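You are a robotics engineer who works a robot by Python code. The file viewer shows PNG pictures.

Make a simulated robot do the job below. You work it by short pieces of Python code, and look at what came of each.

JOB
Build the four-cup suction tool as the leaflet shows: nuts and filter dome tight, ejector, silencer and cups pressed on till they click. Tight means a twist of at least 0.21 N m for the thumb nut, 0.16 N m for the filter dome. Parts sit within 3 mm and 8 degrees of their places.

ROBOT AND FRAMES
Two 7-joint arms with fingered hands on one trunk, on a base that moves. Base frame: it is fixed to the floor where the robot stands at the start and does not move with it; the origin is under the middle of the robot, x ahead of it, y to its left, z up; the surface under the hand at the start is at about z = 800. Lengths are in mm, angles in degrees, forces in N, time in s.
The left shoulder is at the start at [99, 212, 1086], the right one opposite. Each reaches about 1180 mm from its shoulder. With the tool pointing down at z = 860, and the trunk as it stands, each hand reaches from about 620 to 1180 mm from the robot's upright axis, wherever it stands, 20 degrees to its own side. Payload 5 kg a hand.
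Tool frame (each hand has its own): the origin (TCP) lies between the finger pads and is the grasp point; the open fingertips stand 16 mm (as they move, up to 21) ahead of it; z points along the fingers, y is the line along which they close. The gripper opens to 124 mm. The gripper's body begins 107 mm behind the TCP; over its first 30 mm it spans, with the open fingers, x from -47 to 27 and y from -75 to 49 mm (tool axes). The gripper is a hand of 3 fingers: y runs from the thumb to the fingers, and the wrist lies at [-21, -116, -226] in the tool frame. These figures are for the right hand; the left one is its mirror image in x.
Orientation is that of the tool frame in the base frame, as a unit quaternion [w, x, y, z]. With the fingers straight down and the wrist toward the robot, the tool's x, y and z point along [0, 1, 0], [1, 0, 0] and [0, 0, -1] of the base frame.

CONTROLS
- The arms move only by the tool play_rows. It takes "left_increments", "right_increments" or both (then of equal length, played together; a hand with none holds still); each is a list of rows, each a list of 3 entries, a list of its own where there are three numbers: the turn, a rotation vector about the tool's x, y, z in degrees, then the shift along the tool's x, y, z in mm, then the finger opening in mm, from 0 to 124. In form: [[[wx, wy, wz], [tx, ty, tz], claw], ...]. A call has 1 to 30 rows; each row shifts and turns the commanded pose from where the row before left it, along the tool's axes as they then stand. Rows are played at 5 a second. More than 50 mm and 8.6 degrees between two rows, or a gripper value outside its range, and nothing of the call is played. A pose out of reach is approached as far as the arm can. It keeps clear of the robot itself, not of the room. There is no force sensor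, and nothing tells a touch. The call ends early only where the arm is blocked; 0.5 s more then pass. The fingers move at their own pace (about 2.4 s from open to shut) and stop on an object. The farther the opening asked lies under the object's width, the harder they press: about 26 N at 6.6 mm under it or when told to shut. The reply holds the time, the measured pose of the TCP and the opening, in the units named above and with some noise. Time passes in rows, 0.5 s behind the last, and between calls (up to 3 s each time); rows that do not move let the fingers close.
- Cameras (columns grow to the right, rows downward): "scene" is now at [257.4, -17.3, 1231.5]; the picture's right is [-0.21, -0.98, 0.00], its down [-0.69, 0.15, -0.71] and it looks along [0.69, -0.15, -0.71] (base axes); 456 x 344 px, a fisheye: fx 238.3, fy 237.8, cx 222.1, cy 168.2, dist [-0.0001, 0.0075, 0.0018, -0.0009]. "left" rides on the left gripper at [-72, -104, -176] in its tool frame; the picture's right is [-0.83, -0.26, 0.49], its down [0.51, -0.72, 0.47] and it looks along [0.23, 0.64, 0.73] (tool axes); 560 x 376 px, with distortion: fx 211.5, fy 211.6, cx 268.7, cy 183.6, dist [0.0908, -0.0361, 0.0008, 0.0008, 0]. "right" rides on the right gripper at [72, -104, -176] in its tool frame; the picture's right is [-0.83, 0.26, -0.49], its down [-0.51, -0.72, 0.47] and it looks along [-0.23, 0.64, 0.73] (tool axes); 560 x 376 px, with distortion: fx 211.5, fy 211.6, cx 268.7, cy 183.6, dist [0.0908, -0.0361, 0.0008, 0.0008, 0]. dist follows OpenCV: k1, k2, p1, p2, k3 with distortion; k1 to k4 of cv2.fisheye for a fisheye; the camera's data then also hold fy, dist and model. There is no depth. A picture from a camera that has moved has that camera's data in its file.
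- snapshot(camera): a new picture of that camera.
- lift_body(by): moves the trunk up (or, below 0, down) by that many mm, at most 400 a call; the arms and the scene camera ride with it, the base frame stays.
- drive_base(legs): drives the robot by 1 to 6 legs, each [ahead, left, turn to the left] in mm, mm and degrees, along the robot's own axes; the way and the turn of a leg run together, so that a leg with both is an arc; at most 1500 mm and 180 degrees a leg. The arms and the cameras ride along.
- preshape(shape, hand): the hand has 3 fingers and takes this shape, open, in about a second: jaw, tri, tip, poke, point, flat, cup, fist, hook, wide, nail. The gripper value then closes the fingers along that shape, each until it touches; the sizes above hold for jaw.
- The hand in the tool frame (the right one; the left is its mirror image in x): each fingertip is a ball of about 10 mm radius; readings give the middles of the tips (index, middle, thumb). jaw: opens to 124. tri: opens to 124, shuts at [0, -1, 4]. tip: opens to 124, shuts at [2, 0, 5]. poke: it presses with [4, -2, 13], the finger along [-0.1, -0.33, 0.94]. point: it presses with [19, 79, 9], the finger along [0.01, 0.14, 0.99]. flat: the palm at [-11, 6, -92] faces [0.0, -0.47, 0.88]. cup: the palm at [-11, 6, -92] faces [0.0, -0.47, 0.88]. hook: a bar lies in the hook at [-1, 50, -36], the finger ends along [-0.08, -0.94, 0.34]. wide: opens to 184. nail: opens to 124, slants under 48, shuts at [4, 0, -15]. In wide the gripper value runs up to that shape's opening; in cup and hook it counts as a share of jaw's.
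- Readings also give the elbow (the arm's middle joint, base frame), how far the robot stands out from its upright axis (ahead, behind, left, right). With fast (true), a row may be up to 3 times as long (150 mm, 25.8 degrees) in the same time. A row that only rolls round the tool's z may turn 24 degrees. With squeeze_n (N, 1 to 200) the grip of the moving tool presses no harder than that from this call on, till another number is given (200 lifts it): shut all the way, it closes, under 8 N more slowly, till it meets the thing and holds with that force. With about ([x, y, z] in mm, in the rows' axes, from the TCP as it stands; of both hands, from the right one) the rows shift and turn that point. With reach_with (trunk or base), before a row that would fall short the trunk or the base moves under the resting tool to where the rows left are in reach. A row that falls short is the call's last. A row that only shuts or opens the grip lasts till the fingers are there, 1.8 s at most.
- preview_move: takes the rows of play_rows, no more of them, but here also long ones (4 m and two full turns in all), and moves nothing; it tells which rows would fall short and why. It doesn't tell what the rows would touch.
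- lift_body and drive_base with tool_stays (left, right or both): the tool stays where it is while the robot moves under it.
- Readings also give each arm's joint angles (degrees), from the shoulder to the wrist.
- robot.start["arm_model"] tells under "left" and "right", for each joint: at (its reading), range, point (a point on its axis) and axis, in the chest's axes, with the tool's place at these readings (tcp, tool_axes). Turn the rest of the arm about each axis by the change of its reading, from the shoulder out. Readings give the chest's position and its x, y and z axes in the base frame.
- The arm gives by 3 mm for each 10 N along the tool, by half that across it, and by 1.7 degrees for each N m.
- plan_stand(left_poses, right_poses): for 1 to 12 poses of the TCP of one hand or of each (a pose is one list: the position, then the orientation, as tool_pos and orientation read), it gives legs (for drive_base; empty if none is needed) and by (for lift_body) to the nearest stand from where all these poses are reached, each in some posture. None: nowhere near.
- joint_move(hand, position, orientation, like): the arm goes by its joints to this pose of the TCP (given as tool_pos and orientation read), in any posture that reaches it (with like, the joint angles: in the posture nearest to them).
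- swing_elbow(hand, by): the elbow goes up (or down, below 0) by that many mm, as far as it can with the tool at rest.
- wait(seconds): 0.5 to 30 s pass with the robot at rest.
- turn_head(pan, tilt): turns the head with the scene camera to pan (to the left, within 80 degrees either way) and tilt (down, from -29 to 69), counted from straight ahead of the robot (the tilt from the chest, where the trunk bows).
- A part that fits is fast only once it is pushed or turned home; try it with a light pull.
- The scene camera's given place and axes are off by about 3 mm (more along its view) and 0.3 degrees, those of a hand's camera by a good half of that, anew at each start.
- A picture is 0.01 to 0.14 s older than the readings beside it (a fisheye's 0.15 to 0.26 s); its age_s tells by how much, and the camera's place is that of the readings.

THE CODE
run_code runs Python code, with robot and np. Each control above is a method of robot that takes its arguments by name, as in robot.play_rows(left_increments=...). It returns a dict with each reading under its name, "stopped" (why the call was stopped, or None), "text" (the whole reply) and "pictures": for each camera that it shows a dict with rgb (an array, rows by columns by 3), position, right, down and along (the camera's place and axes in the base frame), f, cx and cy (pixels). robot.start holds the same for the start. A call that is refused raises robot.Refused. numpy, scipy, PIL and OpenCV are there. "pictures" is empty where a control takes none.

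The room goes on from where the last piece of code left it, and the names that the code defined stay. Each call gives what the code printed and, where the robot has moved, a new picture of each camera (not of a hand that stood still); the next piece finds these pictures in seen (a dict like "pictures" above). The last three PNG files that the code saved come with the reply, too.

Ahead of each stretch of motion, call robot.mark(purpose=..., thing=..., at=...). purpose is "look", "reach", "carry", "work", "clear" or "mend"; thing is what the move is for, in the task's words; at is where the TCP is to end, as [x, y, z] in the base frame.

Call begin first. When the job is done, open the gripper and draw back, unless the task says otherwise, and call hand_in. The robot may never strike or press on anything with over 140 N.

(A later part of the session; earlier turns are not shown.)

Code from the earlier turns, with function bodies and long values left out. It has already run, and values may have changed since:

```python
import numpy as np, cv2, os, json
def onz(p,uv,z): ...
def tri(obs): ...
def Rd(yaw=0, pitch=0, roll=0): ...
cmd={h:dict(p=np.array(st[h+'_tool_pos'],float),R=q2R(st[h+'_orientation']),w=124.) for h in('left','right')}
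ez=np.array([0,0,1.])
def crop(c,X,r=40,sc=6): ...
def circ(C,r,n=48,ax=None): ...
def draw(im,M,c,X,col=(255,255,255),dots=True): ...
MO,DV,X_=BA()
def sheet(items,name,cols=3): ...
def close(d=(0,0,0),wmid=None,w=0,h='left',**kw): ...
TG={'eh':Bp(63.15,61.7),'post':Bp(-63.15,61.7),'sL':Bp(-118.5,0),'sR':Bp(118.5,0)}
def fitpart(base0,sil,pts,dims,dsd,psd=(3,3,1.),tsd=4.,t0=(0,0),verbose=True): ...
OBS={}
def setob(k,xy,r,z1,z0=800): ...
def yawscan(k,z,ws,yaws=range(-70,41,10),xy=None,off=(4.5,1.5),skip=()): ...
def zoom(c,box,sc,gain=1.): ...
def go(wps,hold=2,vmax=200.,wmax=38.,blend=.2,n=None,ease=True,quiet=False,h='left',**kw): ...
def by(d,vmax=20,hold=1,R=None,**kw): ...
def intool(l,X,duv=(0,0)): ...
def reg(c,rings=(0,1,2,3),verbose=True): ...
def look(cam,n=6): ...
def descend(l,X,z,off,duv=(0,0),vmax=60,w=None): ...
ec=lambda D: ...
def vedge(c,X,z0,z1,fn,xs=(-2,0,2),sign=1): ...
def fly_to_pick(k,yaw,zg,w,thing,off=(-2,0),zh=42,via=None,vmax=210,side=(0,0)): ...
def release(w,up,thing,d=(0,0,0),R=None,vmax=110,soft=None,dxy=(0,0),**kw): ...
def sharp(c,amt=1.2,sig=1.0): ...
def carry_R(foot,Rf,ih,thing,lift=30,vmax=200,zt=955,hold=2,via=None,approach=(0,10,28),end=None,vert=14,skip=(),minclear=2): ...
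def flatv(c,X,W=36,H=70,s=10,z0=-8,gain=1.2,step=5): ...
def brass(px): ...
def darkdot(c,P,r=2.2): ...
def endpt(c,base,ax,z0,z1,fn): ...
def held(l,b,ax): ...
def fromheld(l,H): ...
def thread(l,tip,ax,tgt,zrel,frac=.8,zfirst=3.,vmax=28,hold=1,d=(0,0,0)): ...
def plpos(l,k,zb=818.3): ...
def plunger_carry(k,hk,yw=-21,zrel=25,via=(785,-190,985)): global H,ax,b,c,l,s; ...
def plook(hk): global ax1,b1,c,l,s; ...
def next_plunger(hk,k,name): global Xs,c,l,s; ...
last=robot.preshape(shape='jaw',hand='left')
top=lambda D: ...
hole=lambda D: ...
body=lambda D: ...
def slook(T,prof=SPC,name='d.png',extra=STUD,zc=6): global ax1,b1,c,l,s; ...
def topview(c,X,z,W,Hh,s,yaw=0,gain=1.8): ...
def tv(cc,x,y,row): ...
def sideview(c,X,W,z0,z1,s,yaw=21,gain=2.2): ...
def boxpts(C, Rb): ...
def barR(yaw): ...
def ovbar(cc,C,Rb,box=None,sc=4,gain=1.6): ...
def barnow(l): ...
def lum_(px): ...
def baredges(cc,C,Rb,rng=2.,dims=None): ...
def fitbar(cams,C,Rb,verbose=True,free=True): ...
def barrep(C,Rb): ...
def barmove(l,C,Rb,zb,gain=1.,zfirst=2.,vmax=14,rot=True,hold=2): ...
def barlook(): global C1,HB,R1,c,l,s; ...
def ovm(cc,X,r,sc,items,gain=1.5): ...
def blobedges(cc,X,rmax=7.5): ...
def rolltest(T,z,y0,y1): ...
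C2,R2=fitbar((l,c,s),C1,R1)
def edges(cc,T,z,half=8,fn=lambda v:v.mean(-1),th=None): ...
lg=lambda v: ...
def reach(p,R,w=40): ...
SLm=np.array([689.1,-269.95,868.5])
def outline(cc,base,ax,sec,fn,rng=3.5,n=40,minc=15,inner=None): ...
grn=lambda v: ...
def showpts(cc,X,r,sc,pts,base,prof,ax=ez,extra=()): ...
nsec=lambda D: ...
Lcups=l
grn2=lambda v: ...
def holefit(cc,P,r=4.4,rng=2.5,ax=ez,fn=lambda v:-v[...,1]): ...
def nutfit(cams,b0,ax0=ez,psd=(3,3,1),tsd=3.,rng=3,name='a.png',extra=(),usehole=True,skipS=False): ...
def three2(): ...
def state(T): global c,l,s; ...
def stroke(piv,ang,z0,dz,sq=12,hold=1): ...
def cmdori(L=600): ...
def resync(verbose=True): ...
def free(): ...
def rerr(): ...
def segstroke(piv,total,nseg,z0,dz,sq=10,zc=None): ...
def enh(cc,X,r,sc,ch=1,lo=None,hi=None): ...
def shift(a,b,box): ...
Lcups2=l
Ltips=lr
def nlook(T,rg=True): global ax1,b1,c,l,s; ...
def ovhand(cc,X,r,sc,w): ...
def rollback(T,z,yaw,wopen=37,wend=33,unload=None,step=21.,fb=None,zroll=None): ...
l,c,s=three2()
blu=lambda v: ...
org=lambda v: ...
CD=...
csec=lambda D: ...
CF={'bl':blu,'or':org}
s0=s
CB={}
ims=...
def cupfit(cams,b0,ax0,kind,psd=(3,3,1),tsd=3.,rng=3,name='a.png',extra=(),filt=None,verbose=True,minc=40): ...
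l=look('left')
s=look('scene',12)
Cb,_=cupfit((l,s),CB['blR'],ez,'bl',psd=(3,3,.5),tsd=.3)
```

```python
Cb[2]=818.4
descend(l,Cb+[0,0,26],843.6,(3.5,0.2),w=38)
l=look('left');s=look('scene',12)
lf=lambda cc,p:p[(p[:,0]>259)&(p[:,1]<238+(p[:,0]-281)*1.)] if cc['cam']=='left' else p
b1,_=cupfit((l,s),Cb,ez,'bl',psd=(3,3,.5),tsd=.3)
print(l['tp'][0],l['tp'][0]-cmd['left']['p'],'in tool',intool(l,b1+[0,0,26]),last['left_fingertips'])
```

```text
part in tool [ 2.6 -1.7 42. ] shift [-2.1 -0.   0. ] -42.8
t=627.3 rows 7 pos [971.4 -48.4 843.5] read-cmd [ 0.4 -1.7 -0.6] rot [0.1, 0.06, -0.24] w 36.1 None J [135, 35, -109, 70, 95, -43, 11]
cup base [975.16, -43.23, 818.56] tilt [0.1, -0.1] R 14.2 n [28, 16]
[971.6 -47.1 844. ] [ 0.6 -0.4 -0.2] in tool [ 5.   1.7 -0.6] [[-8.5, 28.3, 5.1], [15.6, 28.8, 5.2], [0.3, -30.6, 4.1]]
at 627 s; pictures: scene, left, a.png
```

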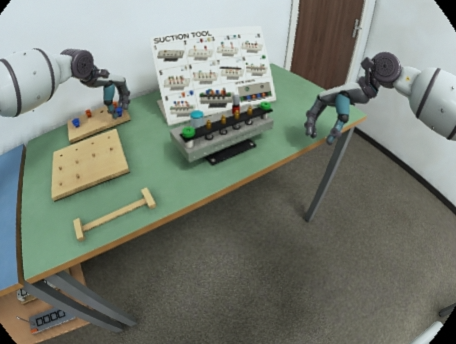

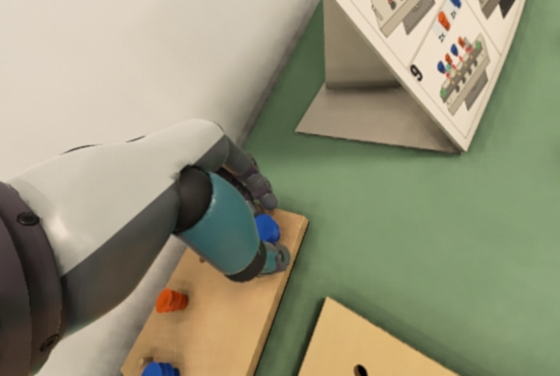

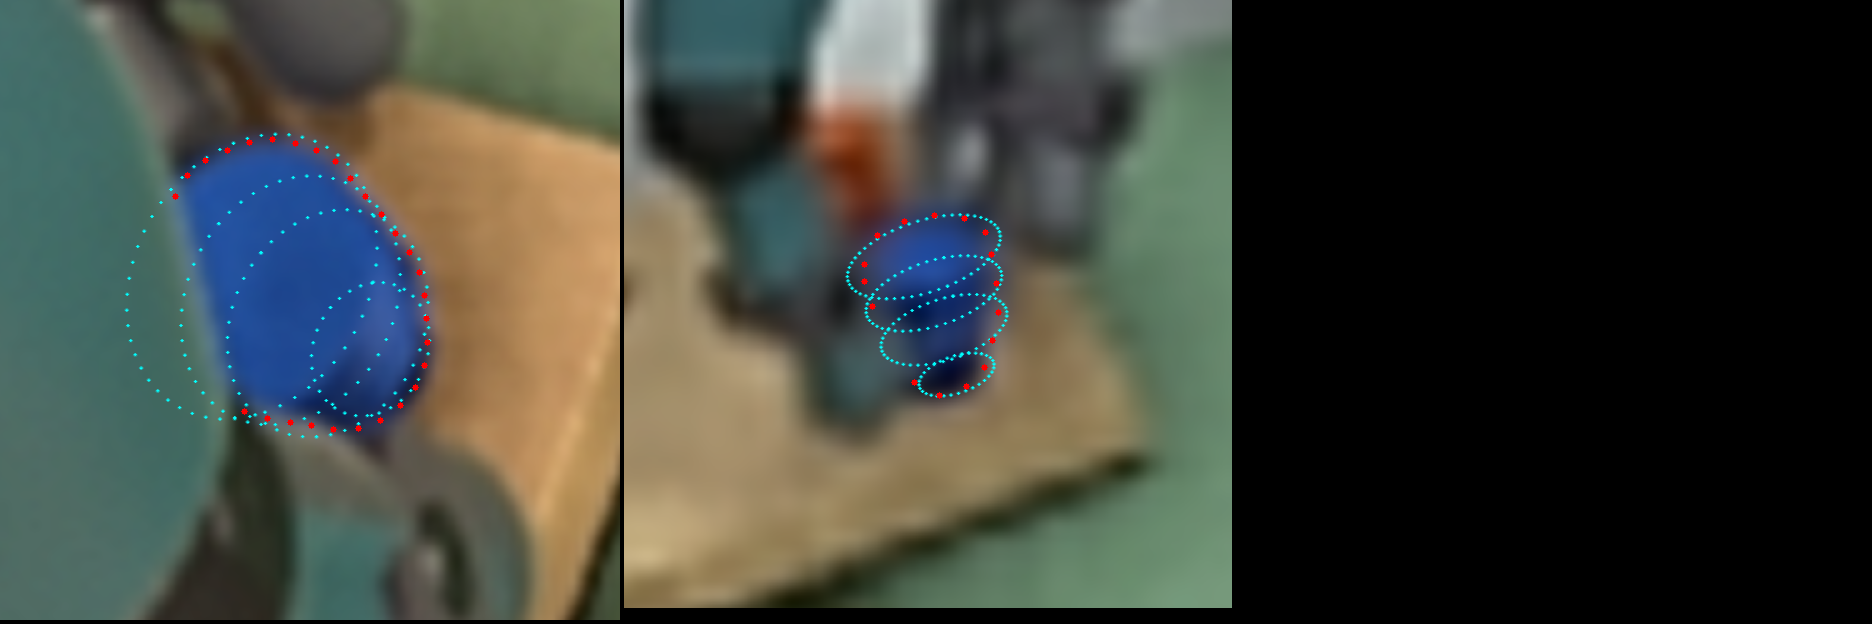

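```python
close(d=cmd['left']['R']@np.array([0.9,1.0,0.3]),wmid=30,squeeze_n=7)
l=look('left');s=look('scene',12)
def lf(cc,p):
    if cc['cam']!='left': return p
    return p[(p[:,0]>259.5)&(p[:,1]<232+(p[:,0]-270)*.45)]
b1,ax1=cupfit((l,s),Cb,ez,'bl',psd=(3,3,.5),tsd=3,filt=lf);H=held(l,b1,ax1)
print(l['tp'][0],l['tp'][0]-cmd['left']['p'],H[0],last['left_fingertips'])
```

```text
t=628.8 closed pos [972.6 -44.9 843.8] bias [ 0.3  1.4 -0. ] w 20.7 tips [[-9.3, 18.6, 4.9], [15.9, 21.6, 4.0], [-0.2, -20.8, 2.9]] None
cup base [974.03, -42.41, 818.5] tilt [1.8, 0.8] R 14.8 n [16, 13]
[972.5 -45.  844.4] [0.2 1.3 0.6] [ 3.   0.4 25.9] [[-9.3, 18.6, 4.9], [15.9, 21.6, 4.0], [-0.2, -20.8, 2.9]]
at 629 s; pictures: scene, left, a.png
```

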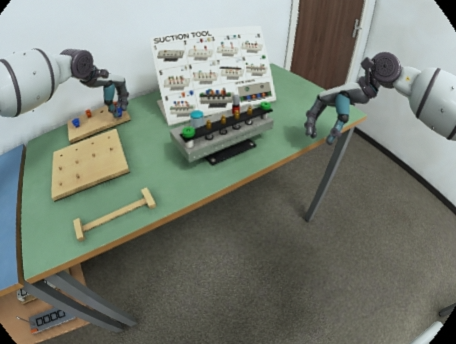

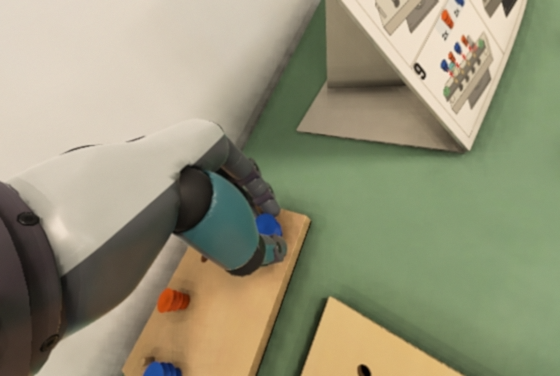

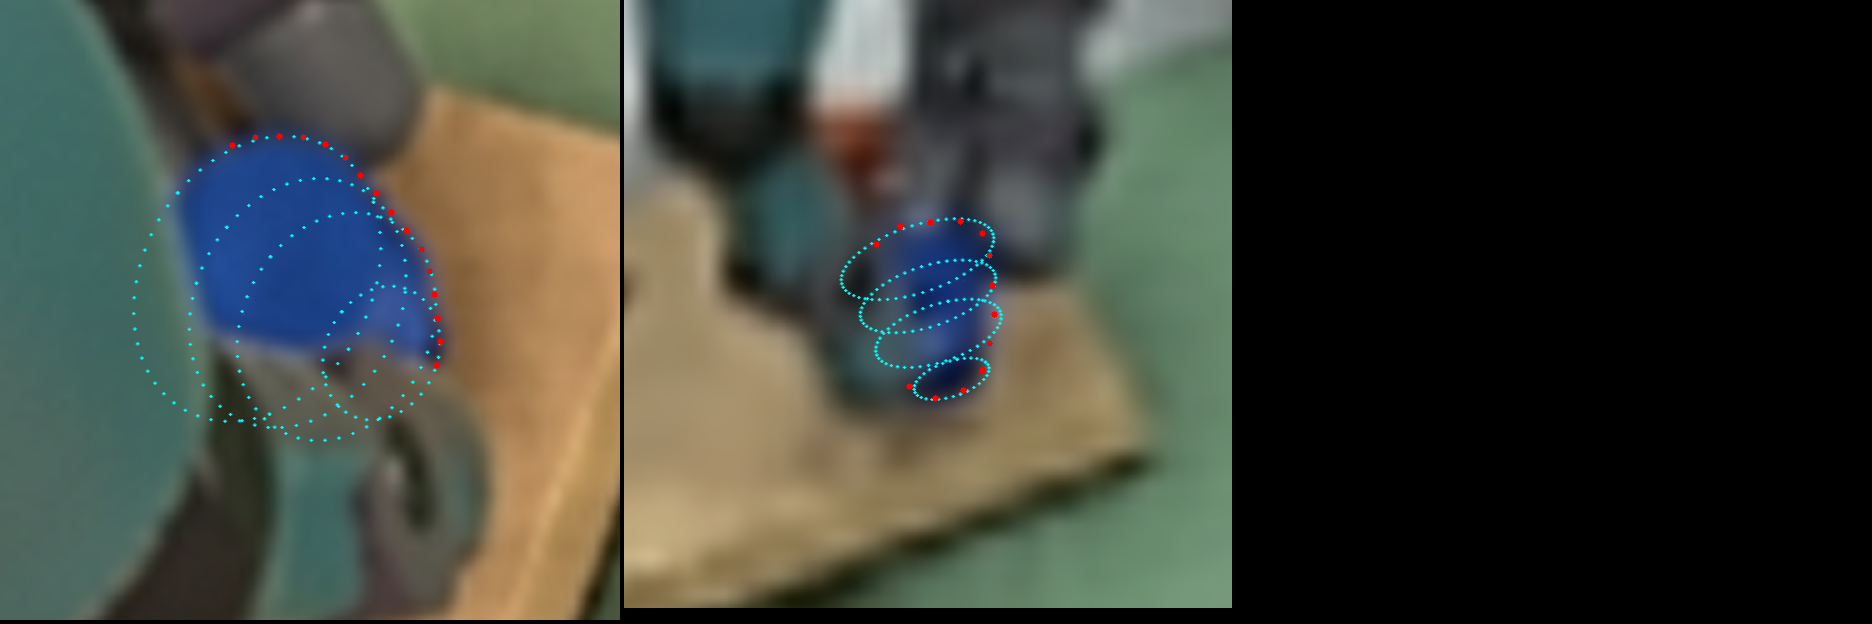

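```python
c=reg(look('right',12),(),False);s=reg(look('scene',12),(),False)
TIP={};ims=[]
brass=lambda v:v[...,0]-v[...,2]
for k in('h1','h2','h3','h4'):
    P=TG[k]+[0,0,53.2]
    u1=darkdot(Ltips,P,3.);P=onz(Ltips,u1,P[2]);u1=darkdot(Ltips,P,2.5);u2=darkdot(c,P,1.5)
    X,e=tri([(Ltips,u1),(c,u2)]);TIP[k]=X;print(k,np.round(X-TG[k],2),e,'left only',np.round(onz(Ltips,u1,921.7)-TG[k],2))
    ims+=[showpts(Ltips,X,18,12,[u1],X,[(3.7,0),(5.7,-10)]),showpts(c,X,18,12,[u2],X,[(3.7,0),(5.7,-10),(5.7,-22.5)])]
sheet(ims,'a.png',4)
```

```text
h1 [ 1.7 -1.6 55.4] [1.93, 1.63] left only [ 0.  -0.  53.2]
h2 [-0.2 -0.1 53.2] [0.25, 0.16] left only [-0.1 -0.2 53.2]
h3 [-0.1 -0.2 53.3] [0.17, 0.09] left only [-0.  -0.2 53.2]
h4 [-0.1 -0.2 53.4] [0.06, 0.02] left only [-0.  -0.2 53.2]
at 629 s; pictures: a.png
```

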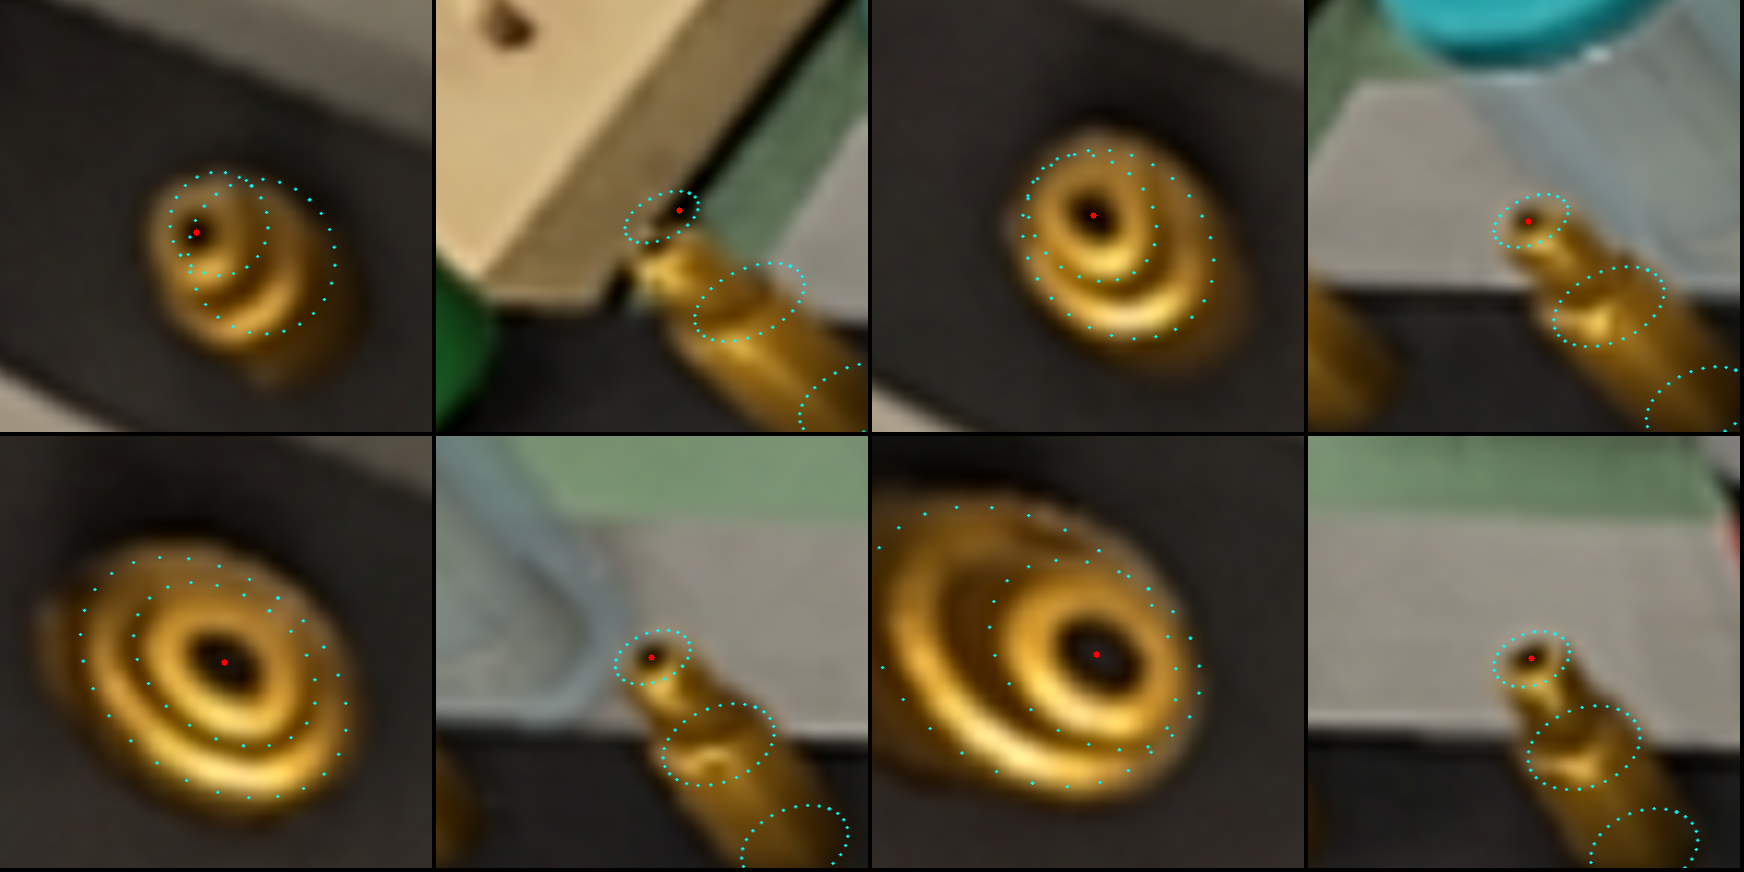

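```python
for k in TIP: TIP[k]=TG[k]+[-0.08,-0.15,53.3]
del OBS['blR']
robot.mark(purpose='carry',thing='blue cup',at=(TIP['h1']+[0,0,16]).round().tolist())
by((0,0,20),vmax=50,hold=0,squeeze_n=22)
l=look('left');s=look('scene',12)
b1,ax1=fromheld(l,H);print(last['left_width'],last['left_fingertips'])
b1,ax1=cupfit((l,s),b1,ax1,'bl',psd=(2,2,1),tsd=4,filt=lf,name='b.png');H=held(l,b1,ax1);print(H[0],np.degrees(H[1][:2]))
assert last['left_width']>14 and np.degrees(np.linalg.norm(ax1[:2]))<8
def carry_cup(k,yaw,thing,via=(800,-135,965),lift=14,zt=984):
    foot=TIP[k]+[0,0,7.5]
    return carry_R(foot,Rd(yaw),H[0],thing,lift=lift,via=via,zt=zt,approach=(2,16,16),vert=9,end=911.7,skip=())
carry_cup('h1',28,'blue cup')
BARB=[(3.7,0),(5.7,-10)]
def clook(k,kind,fit=True,rg=True,psd=(1.5,1.5,1),tsd=3.):
    global l,c,s,b1,ax1
    l,c,s=three2()
    if rg:
        lr=reg(l,(),False);d=lr['tp'][0]-l['tp'][0]
        if np.linalg.norm(d)<2.5: l=lr
        print('reg shift',d)
    b1,ax1=fromheld(l,H);print('rigid',np.round(b1-TIP[k],2).tolist(),'tilt',np.degrees(ax1[:2]),last['left_width'],last['left_fingertips'])
    if fit:
        b1,ax1=cupfit((l,c,s),b1,ax1,kind,psd=psd,tsd=tsd,filt=lf,extra=[(TIP[k],BARB)]);print('fit',np.round(b1-TIP[k],2).tolist(),held(l,b1,ax1)[0])
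    sheet([flatv(c,TIP[k],W=50,H=64,s=11,z0=-28),flatv(s,TIP[k],W=50,H=64,s=11,z0=-28)],'b.png',2)
clook('h1','bl')
```

```text
t=629.9 rows 4 pos [972.3 -45.5 863.7] read-cmd [ 0.   0.8 -0.1] rot [0.0, 0.0, -0.24] w 17.9 None J [138, 35, -110, 70, 97, -44, 11]
17.9 [[-7.9, 17.9, 5.1], [15.4, 20.7, 5.6], [-0.4, -19.6, 3.2]]
cup base [973.26, -42.41, 837.17] tilt [4.0, 0.6] R 14.9 n [16, 13]
[ 3.5  0.2 27. ] [2.2 3.4]
path clearance (24.5, 'h1t', [711.0, -325.0, 956.0])
t=633.5 rows 17 pos [ 712.2 -327.4  957.1] read-cmd [ 0.8 -2.8  0.8] rot [0.04, -0.16, -0.26] w 18.2 None J [152, 14, -107, 104, 78, -90, 115]
tcp [710.95, -326.23, 957.64] tcp-cmd [-0.4 -1.6  1.3]
reg shift [ 0.5  0.4 -0.5]
rigid [1.18, -1.5, 8.37] tilt [1.8 3.5] 18.2 [[-8.8, 17.3, 5.1], [14.9, 19.4, 5.3], [-0.4, -19.6, 3.2]]
cup base [709.93, -323.18, 930.99] tilt [-0.7, 1.7] R 15.0 n [14, 23, 9]
fit [1.05, -2.02, 9.17] [ 3.1 -0.2 26.2]
at 633 s; pictures: scene, left, a.png, b.png
```

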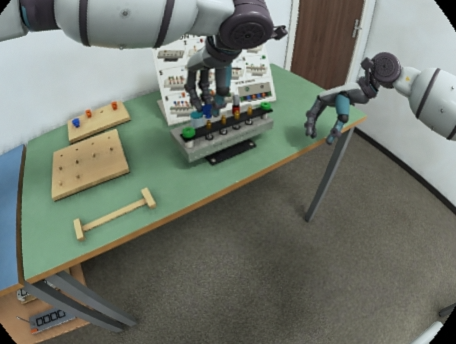

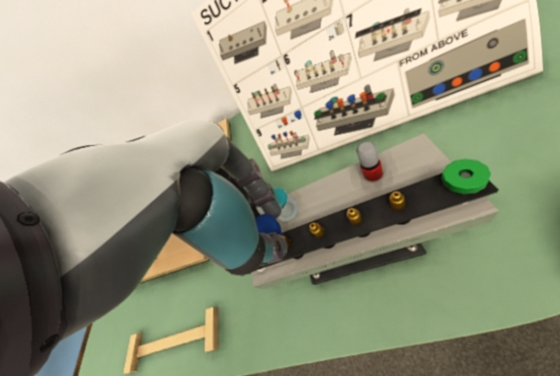

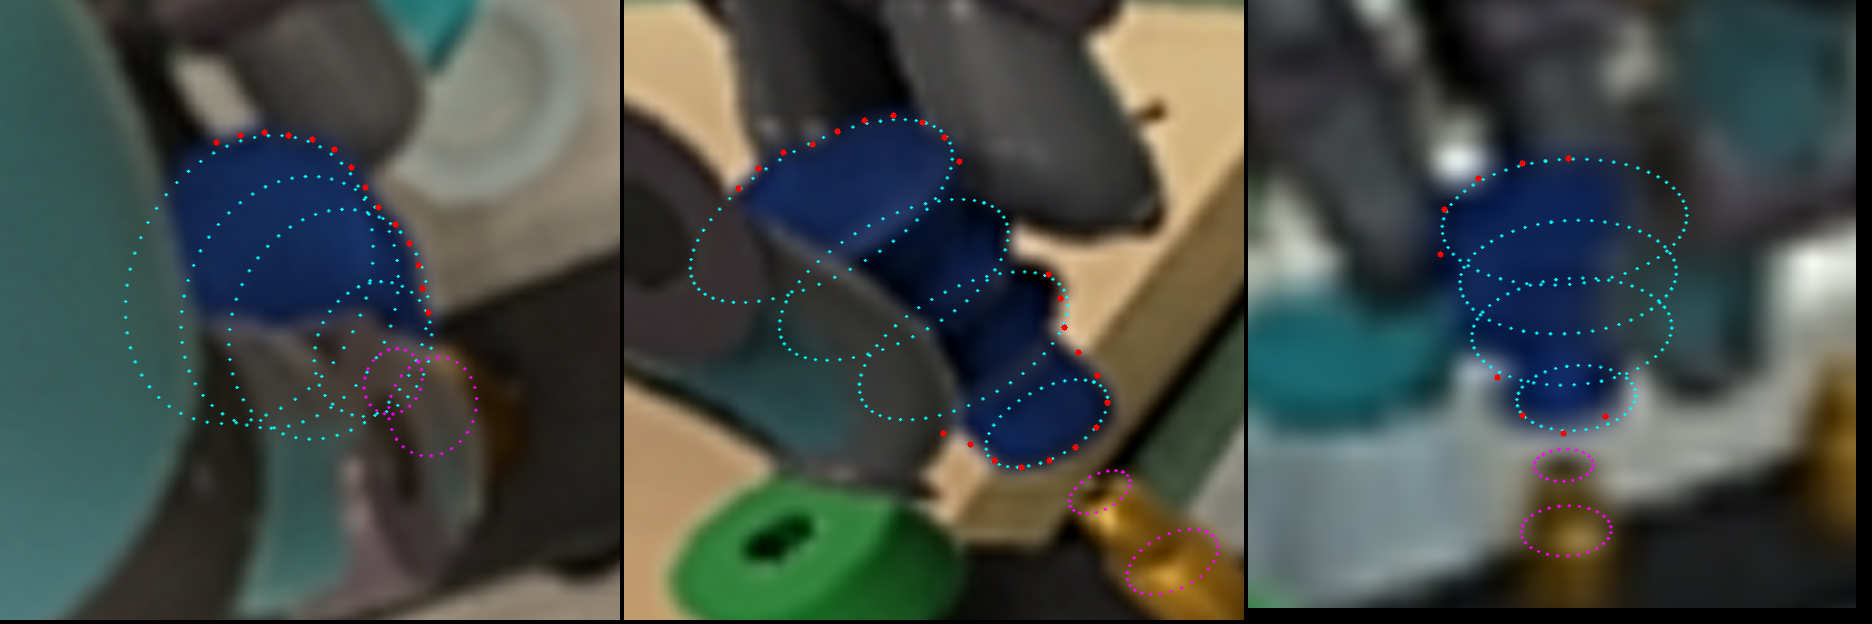

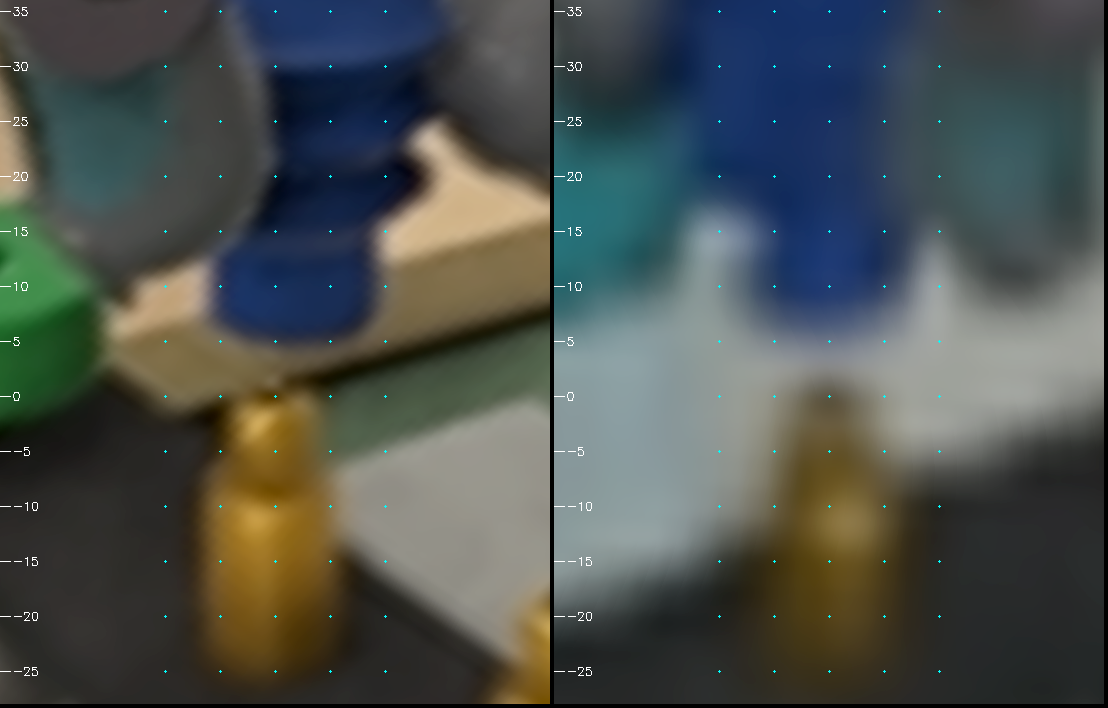

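```python
def hubrel(k,kind,zb,verbose=True):
    """lateral offset of the hub against the plunger, as both standing cameras see it"""
    T=TIP[k];A=[];b=[];out=[]
    for cc in(c,s):
        e,xh,wh=edges(cc,T+np.r_[(b1-T)[:2],0],zb+2.0,half=11.5,fn=CF[kind]);xh+=e[:2]@(b1-T)[:2]
        e2,xp,wp=edges(cc,T,-17 if zb>-3 else -19,half=10,fn=lambda v:np.minimum(brass(v),70))
        out.append((cc['cam'],round(xh,2),round(wh,1),round(xp,2),round(wp,1)));A.append(e[:2]);b.append(xh-(xp if abs(xp)<1.2 else 0)*.6)
    x=np.linalg.solve(np.array(A),np.array(b))
    if verbose: print(out,'hub rel',np.round(x,2).tolist())
    return x
x=hubrel('h1','bl',8.5)
b1=TIP['h1']+[1.8,-0.9,8.5];H=held(l,b1,ez)
go([(cmd['left']['p']+[-1.4,0.6,-2.2],None,None,10),(cmd['left']['p']+[-1.4,0.6,-6.0],None,None,14)],blend=.04,hold=1)
clook('h1','bl',fit=False);x=hubrel('h1','bl',(b1-TIP['h1'])[2])
```

```text
[('right', np.float64(1.75), np.float64(15.1), np.float64(-0.49), np.float64(11.9)), ('scene', np.float64(-0.33), np.float64(11.3), np.float64(0.05), np.float64(11.2))] hub rel [2.12, 0.05]
t=634.7 rows 6 pos [ 710.1 -324.1  950.5] read-cmd [ 0.1 -0.1  0.2] rot [-0.06, -0.1, -0.26] w 18.2 None J [151, 14, -107, 104, 77, -90, 116]
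tcp [709.17, -323.32, 950.17] tcp-cmd [-0.8  0.7 -0.1]
reg shift [ 0.8 -0.9  0.3]
rigid [0.24, 0.66, 1.76] tilt [0.1 0. ] 18.2 [[-8.8, 17.3, 5.1], [14.9, 19.4, 5.3], [0.4, -20.2, 4.4]]
[('right', np.float64(0.01), np.float64(15.0), np.float64(-0.44), np.float64(11.8)), ('scene', np.float64(-0.21), np.float64(11.6), np.float64(0.45), np.float64(10.0))] hub rel [0.39, 0.43]
at 635 s; pictures: scene, left, b.png
```

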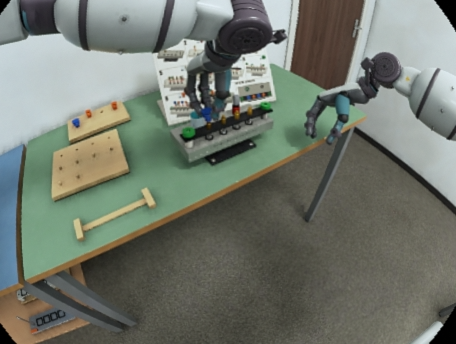

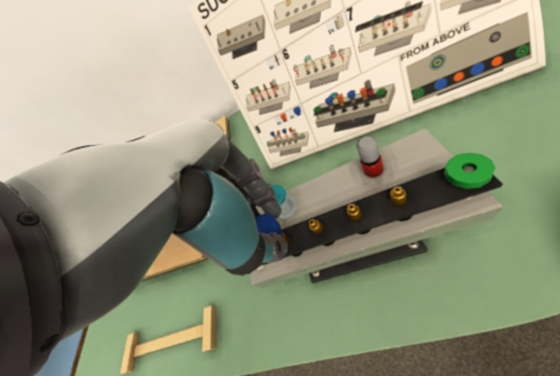

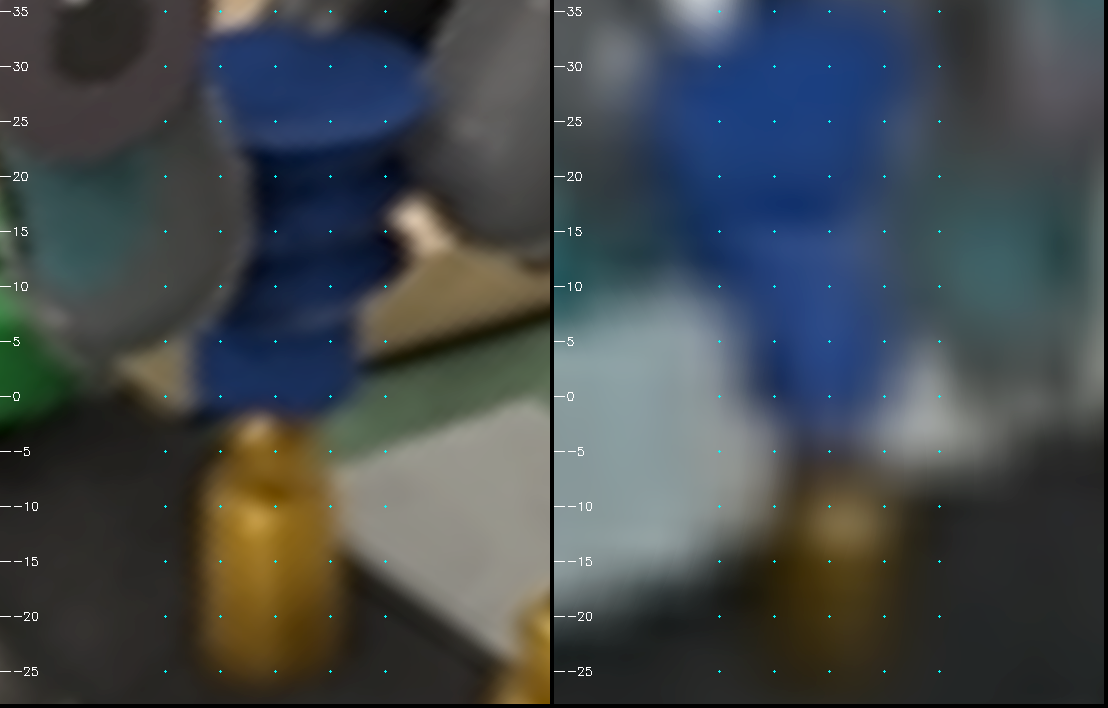

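```python
robot.mark(purpose='work',thing='blue cup',at=(TIP['h1']+[0,0,12]).round().tolist())
Z0=(l['tp'][0]-cmd['left']['p'])[2]
by((-0.1,-0.1,-8),vmax=14,hold=1,squeeze_n=26)
clook('h1','bl',fit=False);print('force',((l['tp'][0]-cmd['left']['p'])[2]-Z0)/.3)
```

```text
t=636.4 rows 6 pos [ 710.6 -323.6  943. ] read-cmd [0.7 0.5 0.7] rot [0.04, -0.16, -0.26] w 17.4 None J [151, 14, -107, 105, 77, -89, 116]
tcp [709.57, -323.25, 942.4] tcp-cmd [-0.3  0.9  0.1]
reg shift [ 0.1 -1.  -0.3]
rigid [0.0, 0.61, -6.56] tilt [ 0. -0.] 17.4 [[-8.8, 17.3, 5.1], [15.2, 19.0, 5.0], [-2.0, -19.7, 3.6]]
force -1.0992640669201137
at 636 s; pictures: scene, left, b.png
```

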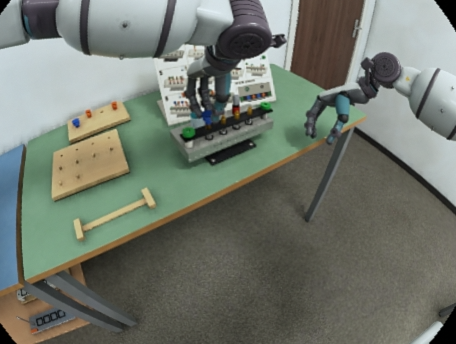

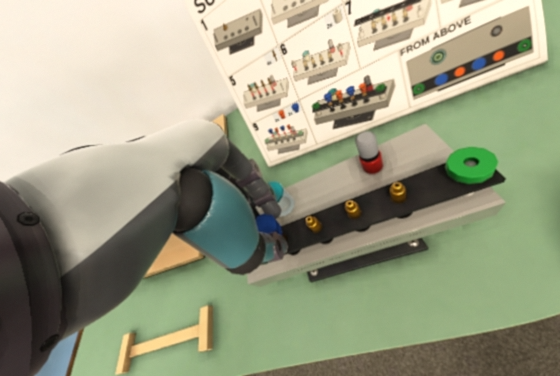

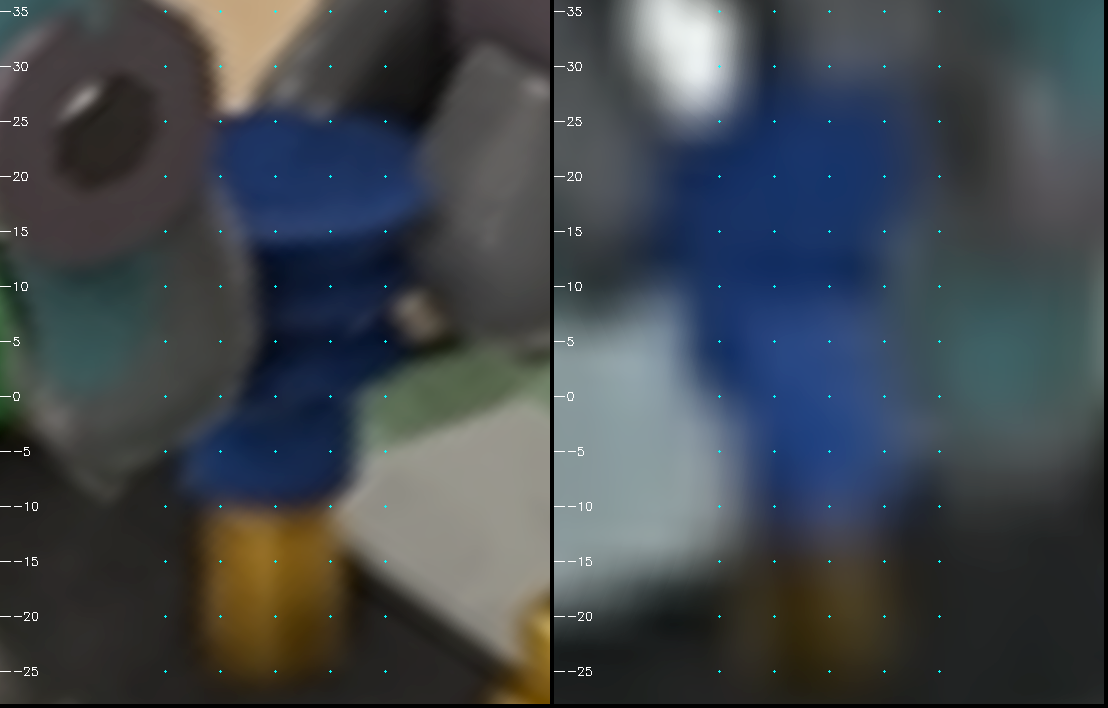

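```python
def push(k,kind,dz,vmax=14,dxy=(0,0),hold=1):
    by((dxy[0],dxy[1],-dz),vmax=vmax,hold=hold)
    clook(k,kind,fit=False);F=((l['tp'][0]-cmd['left']['p'])[2]-Z0)/.3;print('FORCE %.1f'%F,'cmd base %.1f'%((b1-TIP[k])[2]-F*.3));return F
Z0=0.2
push('h1','bl',8)
sheet([zoom(c,(60,55,190,135),9,1.5)],'a.png',1)
```

```text
t=637.7 rows 6 pos [ 709.8 -325.2  940.5] read-cmd [-0.1 -1.1  6.2] rot [-0.14, -0.45, -0.26] w 17.9 None J [150, 14, -107, 105, 76, -89, 116]
tcp [708.63, -324.48, 941.12] tcp-cmd [-1.2 -0.4  6.8]
reg shift [ 0.6 -0.3 -0. ]
rigid [-0.33, 0.11, -7.6] tilt [-0.3 -0. ] 17.9 [[-8.7, 18.0, 4.0], [15.2, 19.0, 5.0], [-1.5, -19.6, 3.4]]
FORCE 21.9 cmd base -14.2
at 638 s; pictures: scene, b.png, a.png
```

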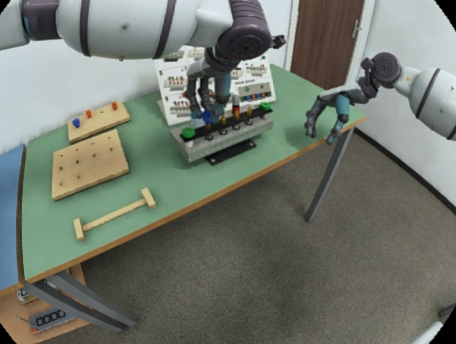

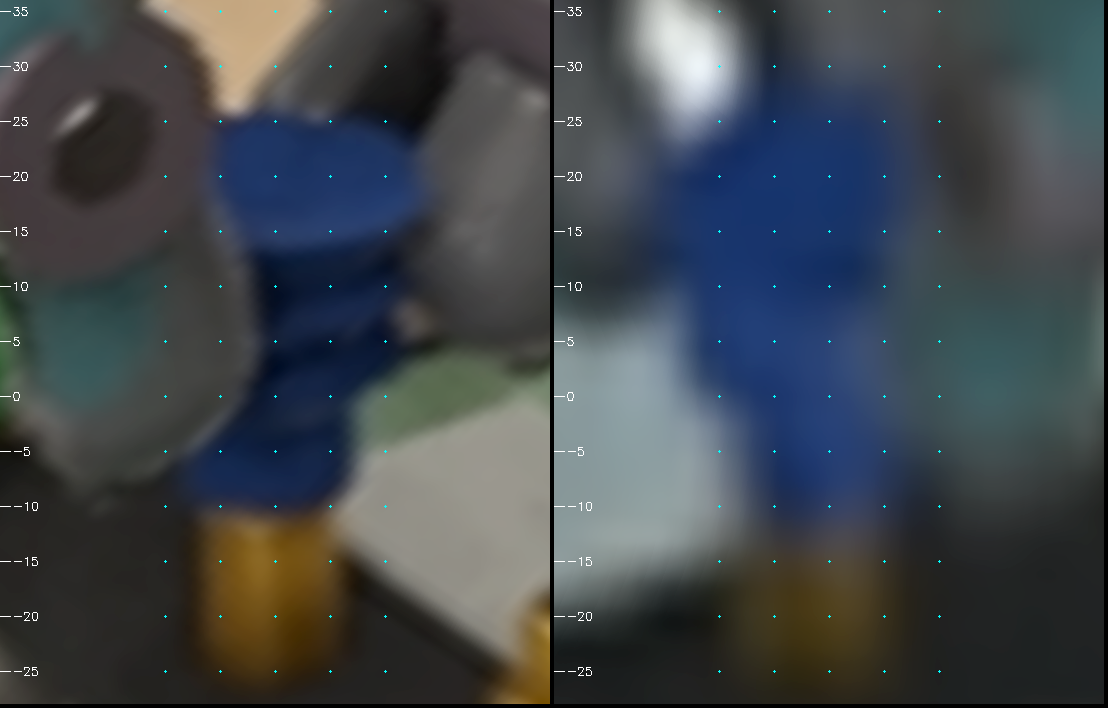

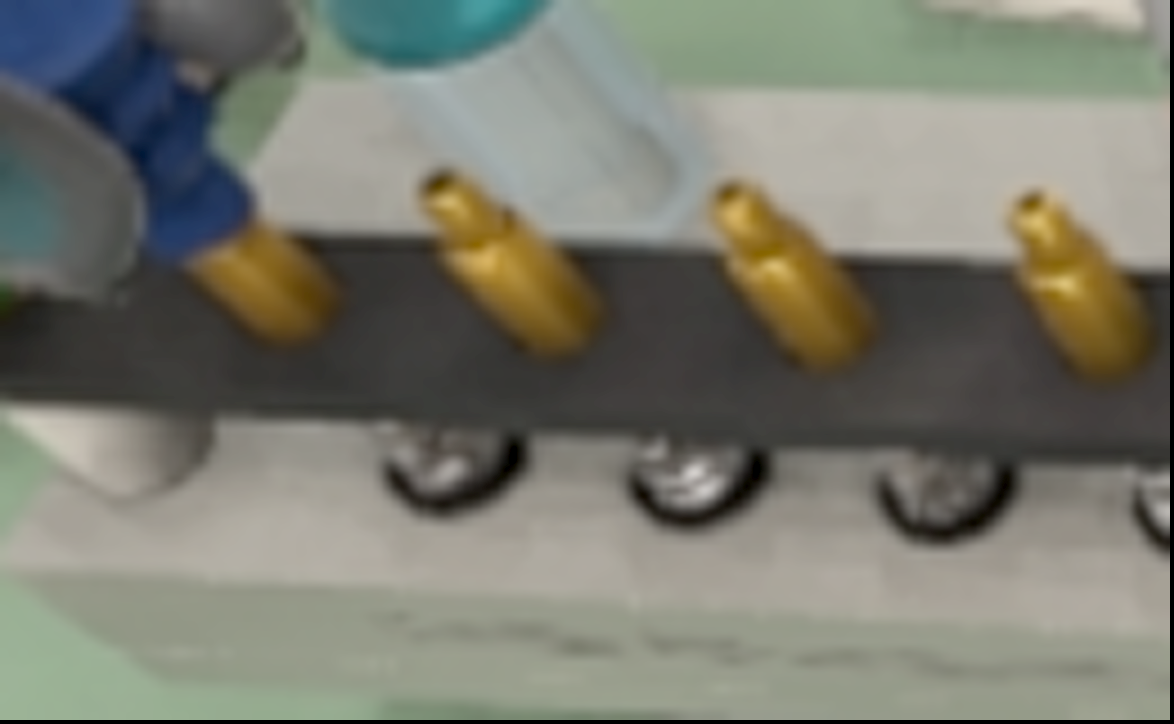

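```python
def hubz(k,kind):
    """height of the hub's lower edge as the side camera sees it"""
    T=TIP[k];d=T-c['position'];tn=-d[2]/np.linalg.norm(d[:2])
    fn=(lambda v:brass(v)) if kind=='bl' else (lambda v:-org(v))
    return round(vedge(c,T,-19,-4,fn,xs=(-1.5,0,1.5),sign=-1)+7.4*tn,2)
print('hub z',hubz('h1','bl'))
push('h1','bl',6,vmax=12)
print('hub z',hubz('h1','bl'))
```

```text
hub z -7.37
t=639.1 rows 6 pos [ 710.  -326.3  939.4] read-cmd [ 0.1 -2.2 11.1] rot [-0.2, -0.55, -0.26] w 18.5 None J [151, 14, -108, 105, 77, -89, 116]
tcp [708.87, -326.03, 940.02] tcp-cmd [-1.  -1.9 11.7]
reg shift [0.4 0.7 0. ]
rigid [-0.19, -0.45, -8.66] tilt [-0.5  0.1] 18.5 [[-8.7, 18.0, 4.0], [15.9, 19.2, 4.2], [-0.4, -19.3, 2.9]]
FORCE 38.4 cmd base -20.2
hub z -7.3
at 639 s; pictures: scene, b.png
```

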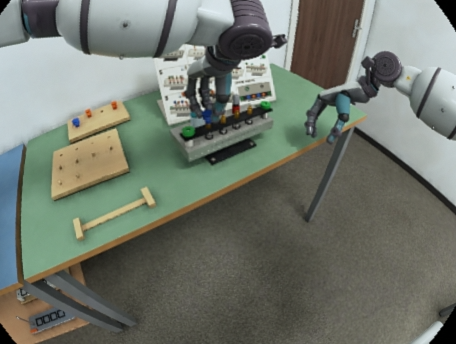

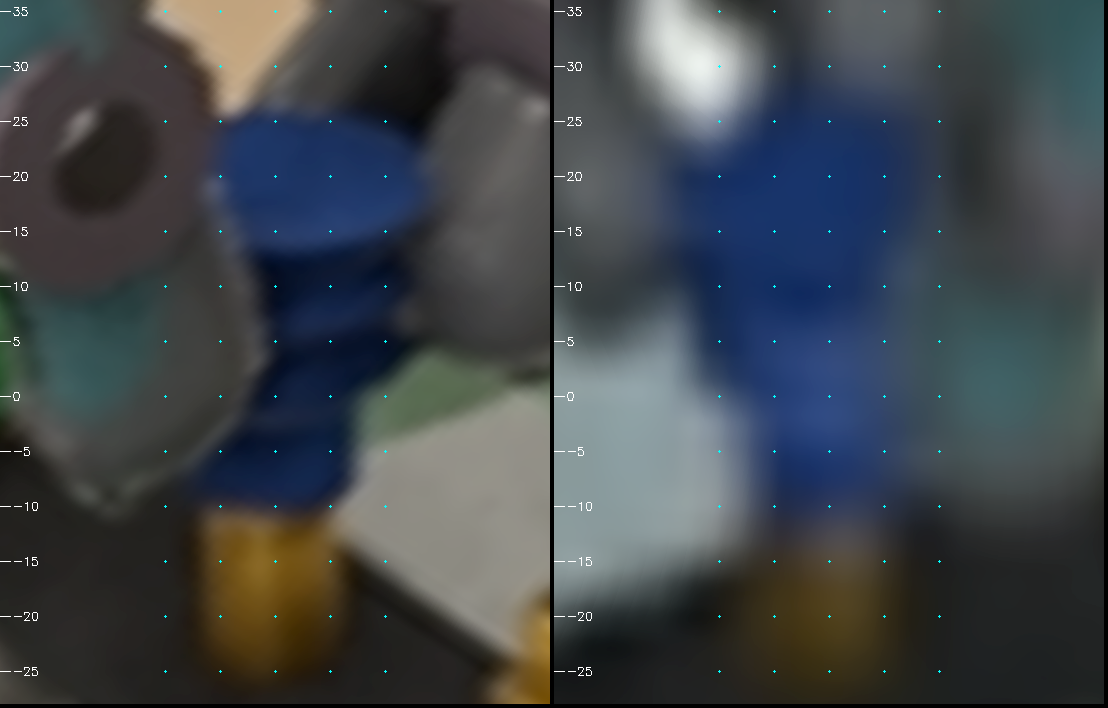

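```python
ims=[flatv(c,TIP[k],W=30,H=40,s=16,z0=-28,gain=1.5) for k in('h1','h2','h3','h4')]
sheet(ims,'a.png',4)
def ovr(cc,T,r,sc,items):
    im,M=crop(sharp(cc,.6),T+[0,0,-8],r,sc);im=im.copy()
    for rr,z,col in items: draw(im,M,cc,circ(T+[0,0,z],rr,40),col)
    return im
its=[(5.8,-7.3,(0,255,255)),(5.8,-10.3,(255,0,255))]
sheet([ovr(Ltips,TIP[k],r,sc,its) for k,r,sc in(('h1',14,22),('h2',16,20),('h4',26,12))]+[ovr(c,TIP[k],14,22,its) for k in('h2','h3','h4')],'b.png',3)
for k in('h1','h2','h3','h4'): d=TIP[k]-c['position'];print(k,-d[2]/np.linalg.norm(d[:2]))
```

```text
h1 0.4881918414069035
h2 0.5402803116057888
h3 0.5997683326591481
h4 0.6654522831992616
at 639 s; pictures: a.png, b.png
```

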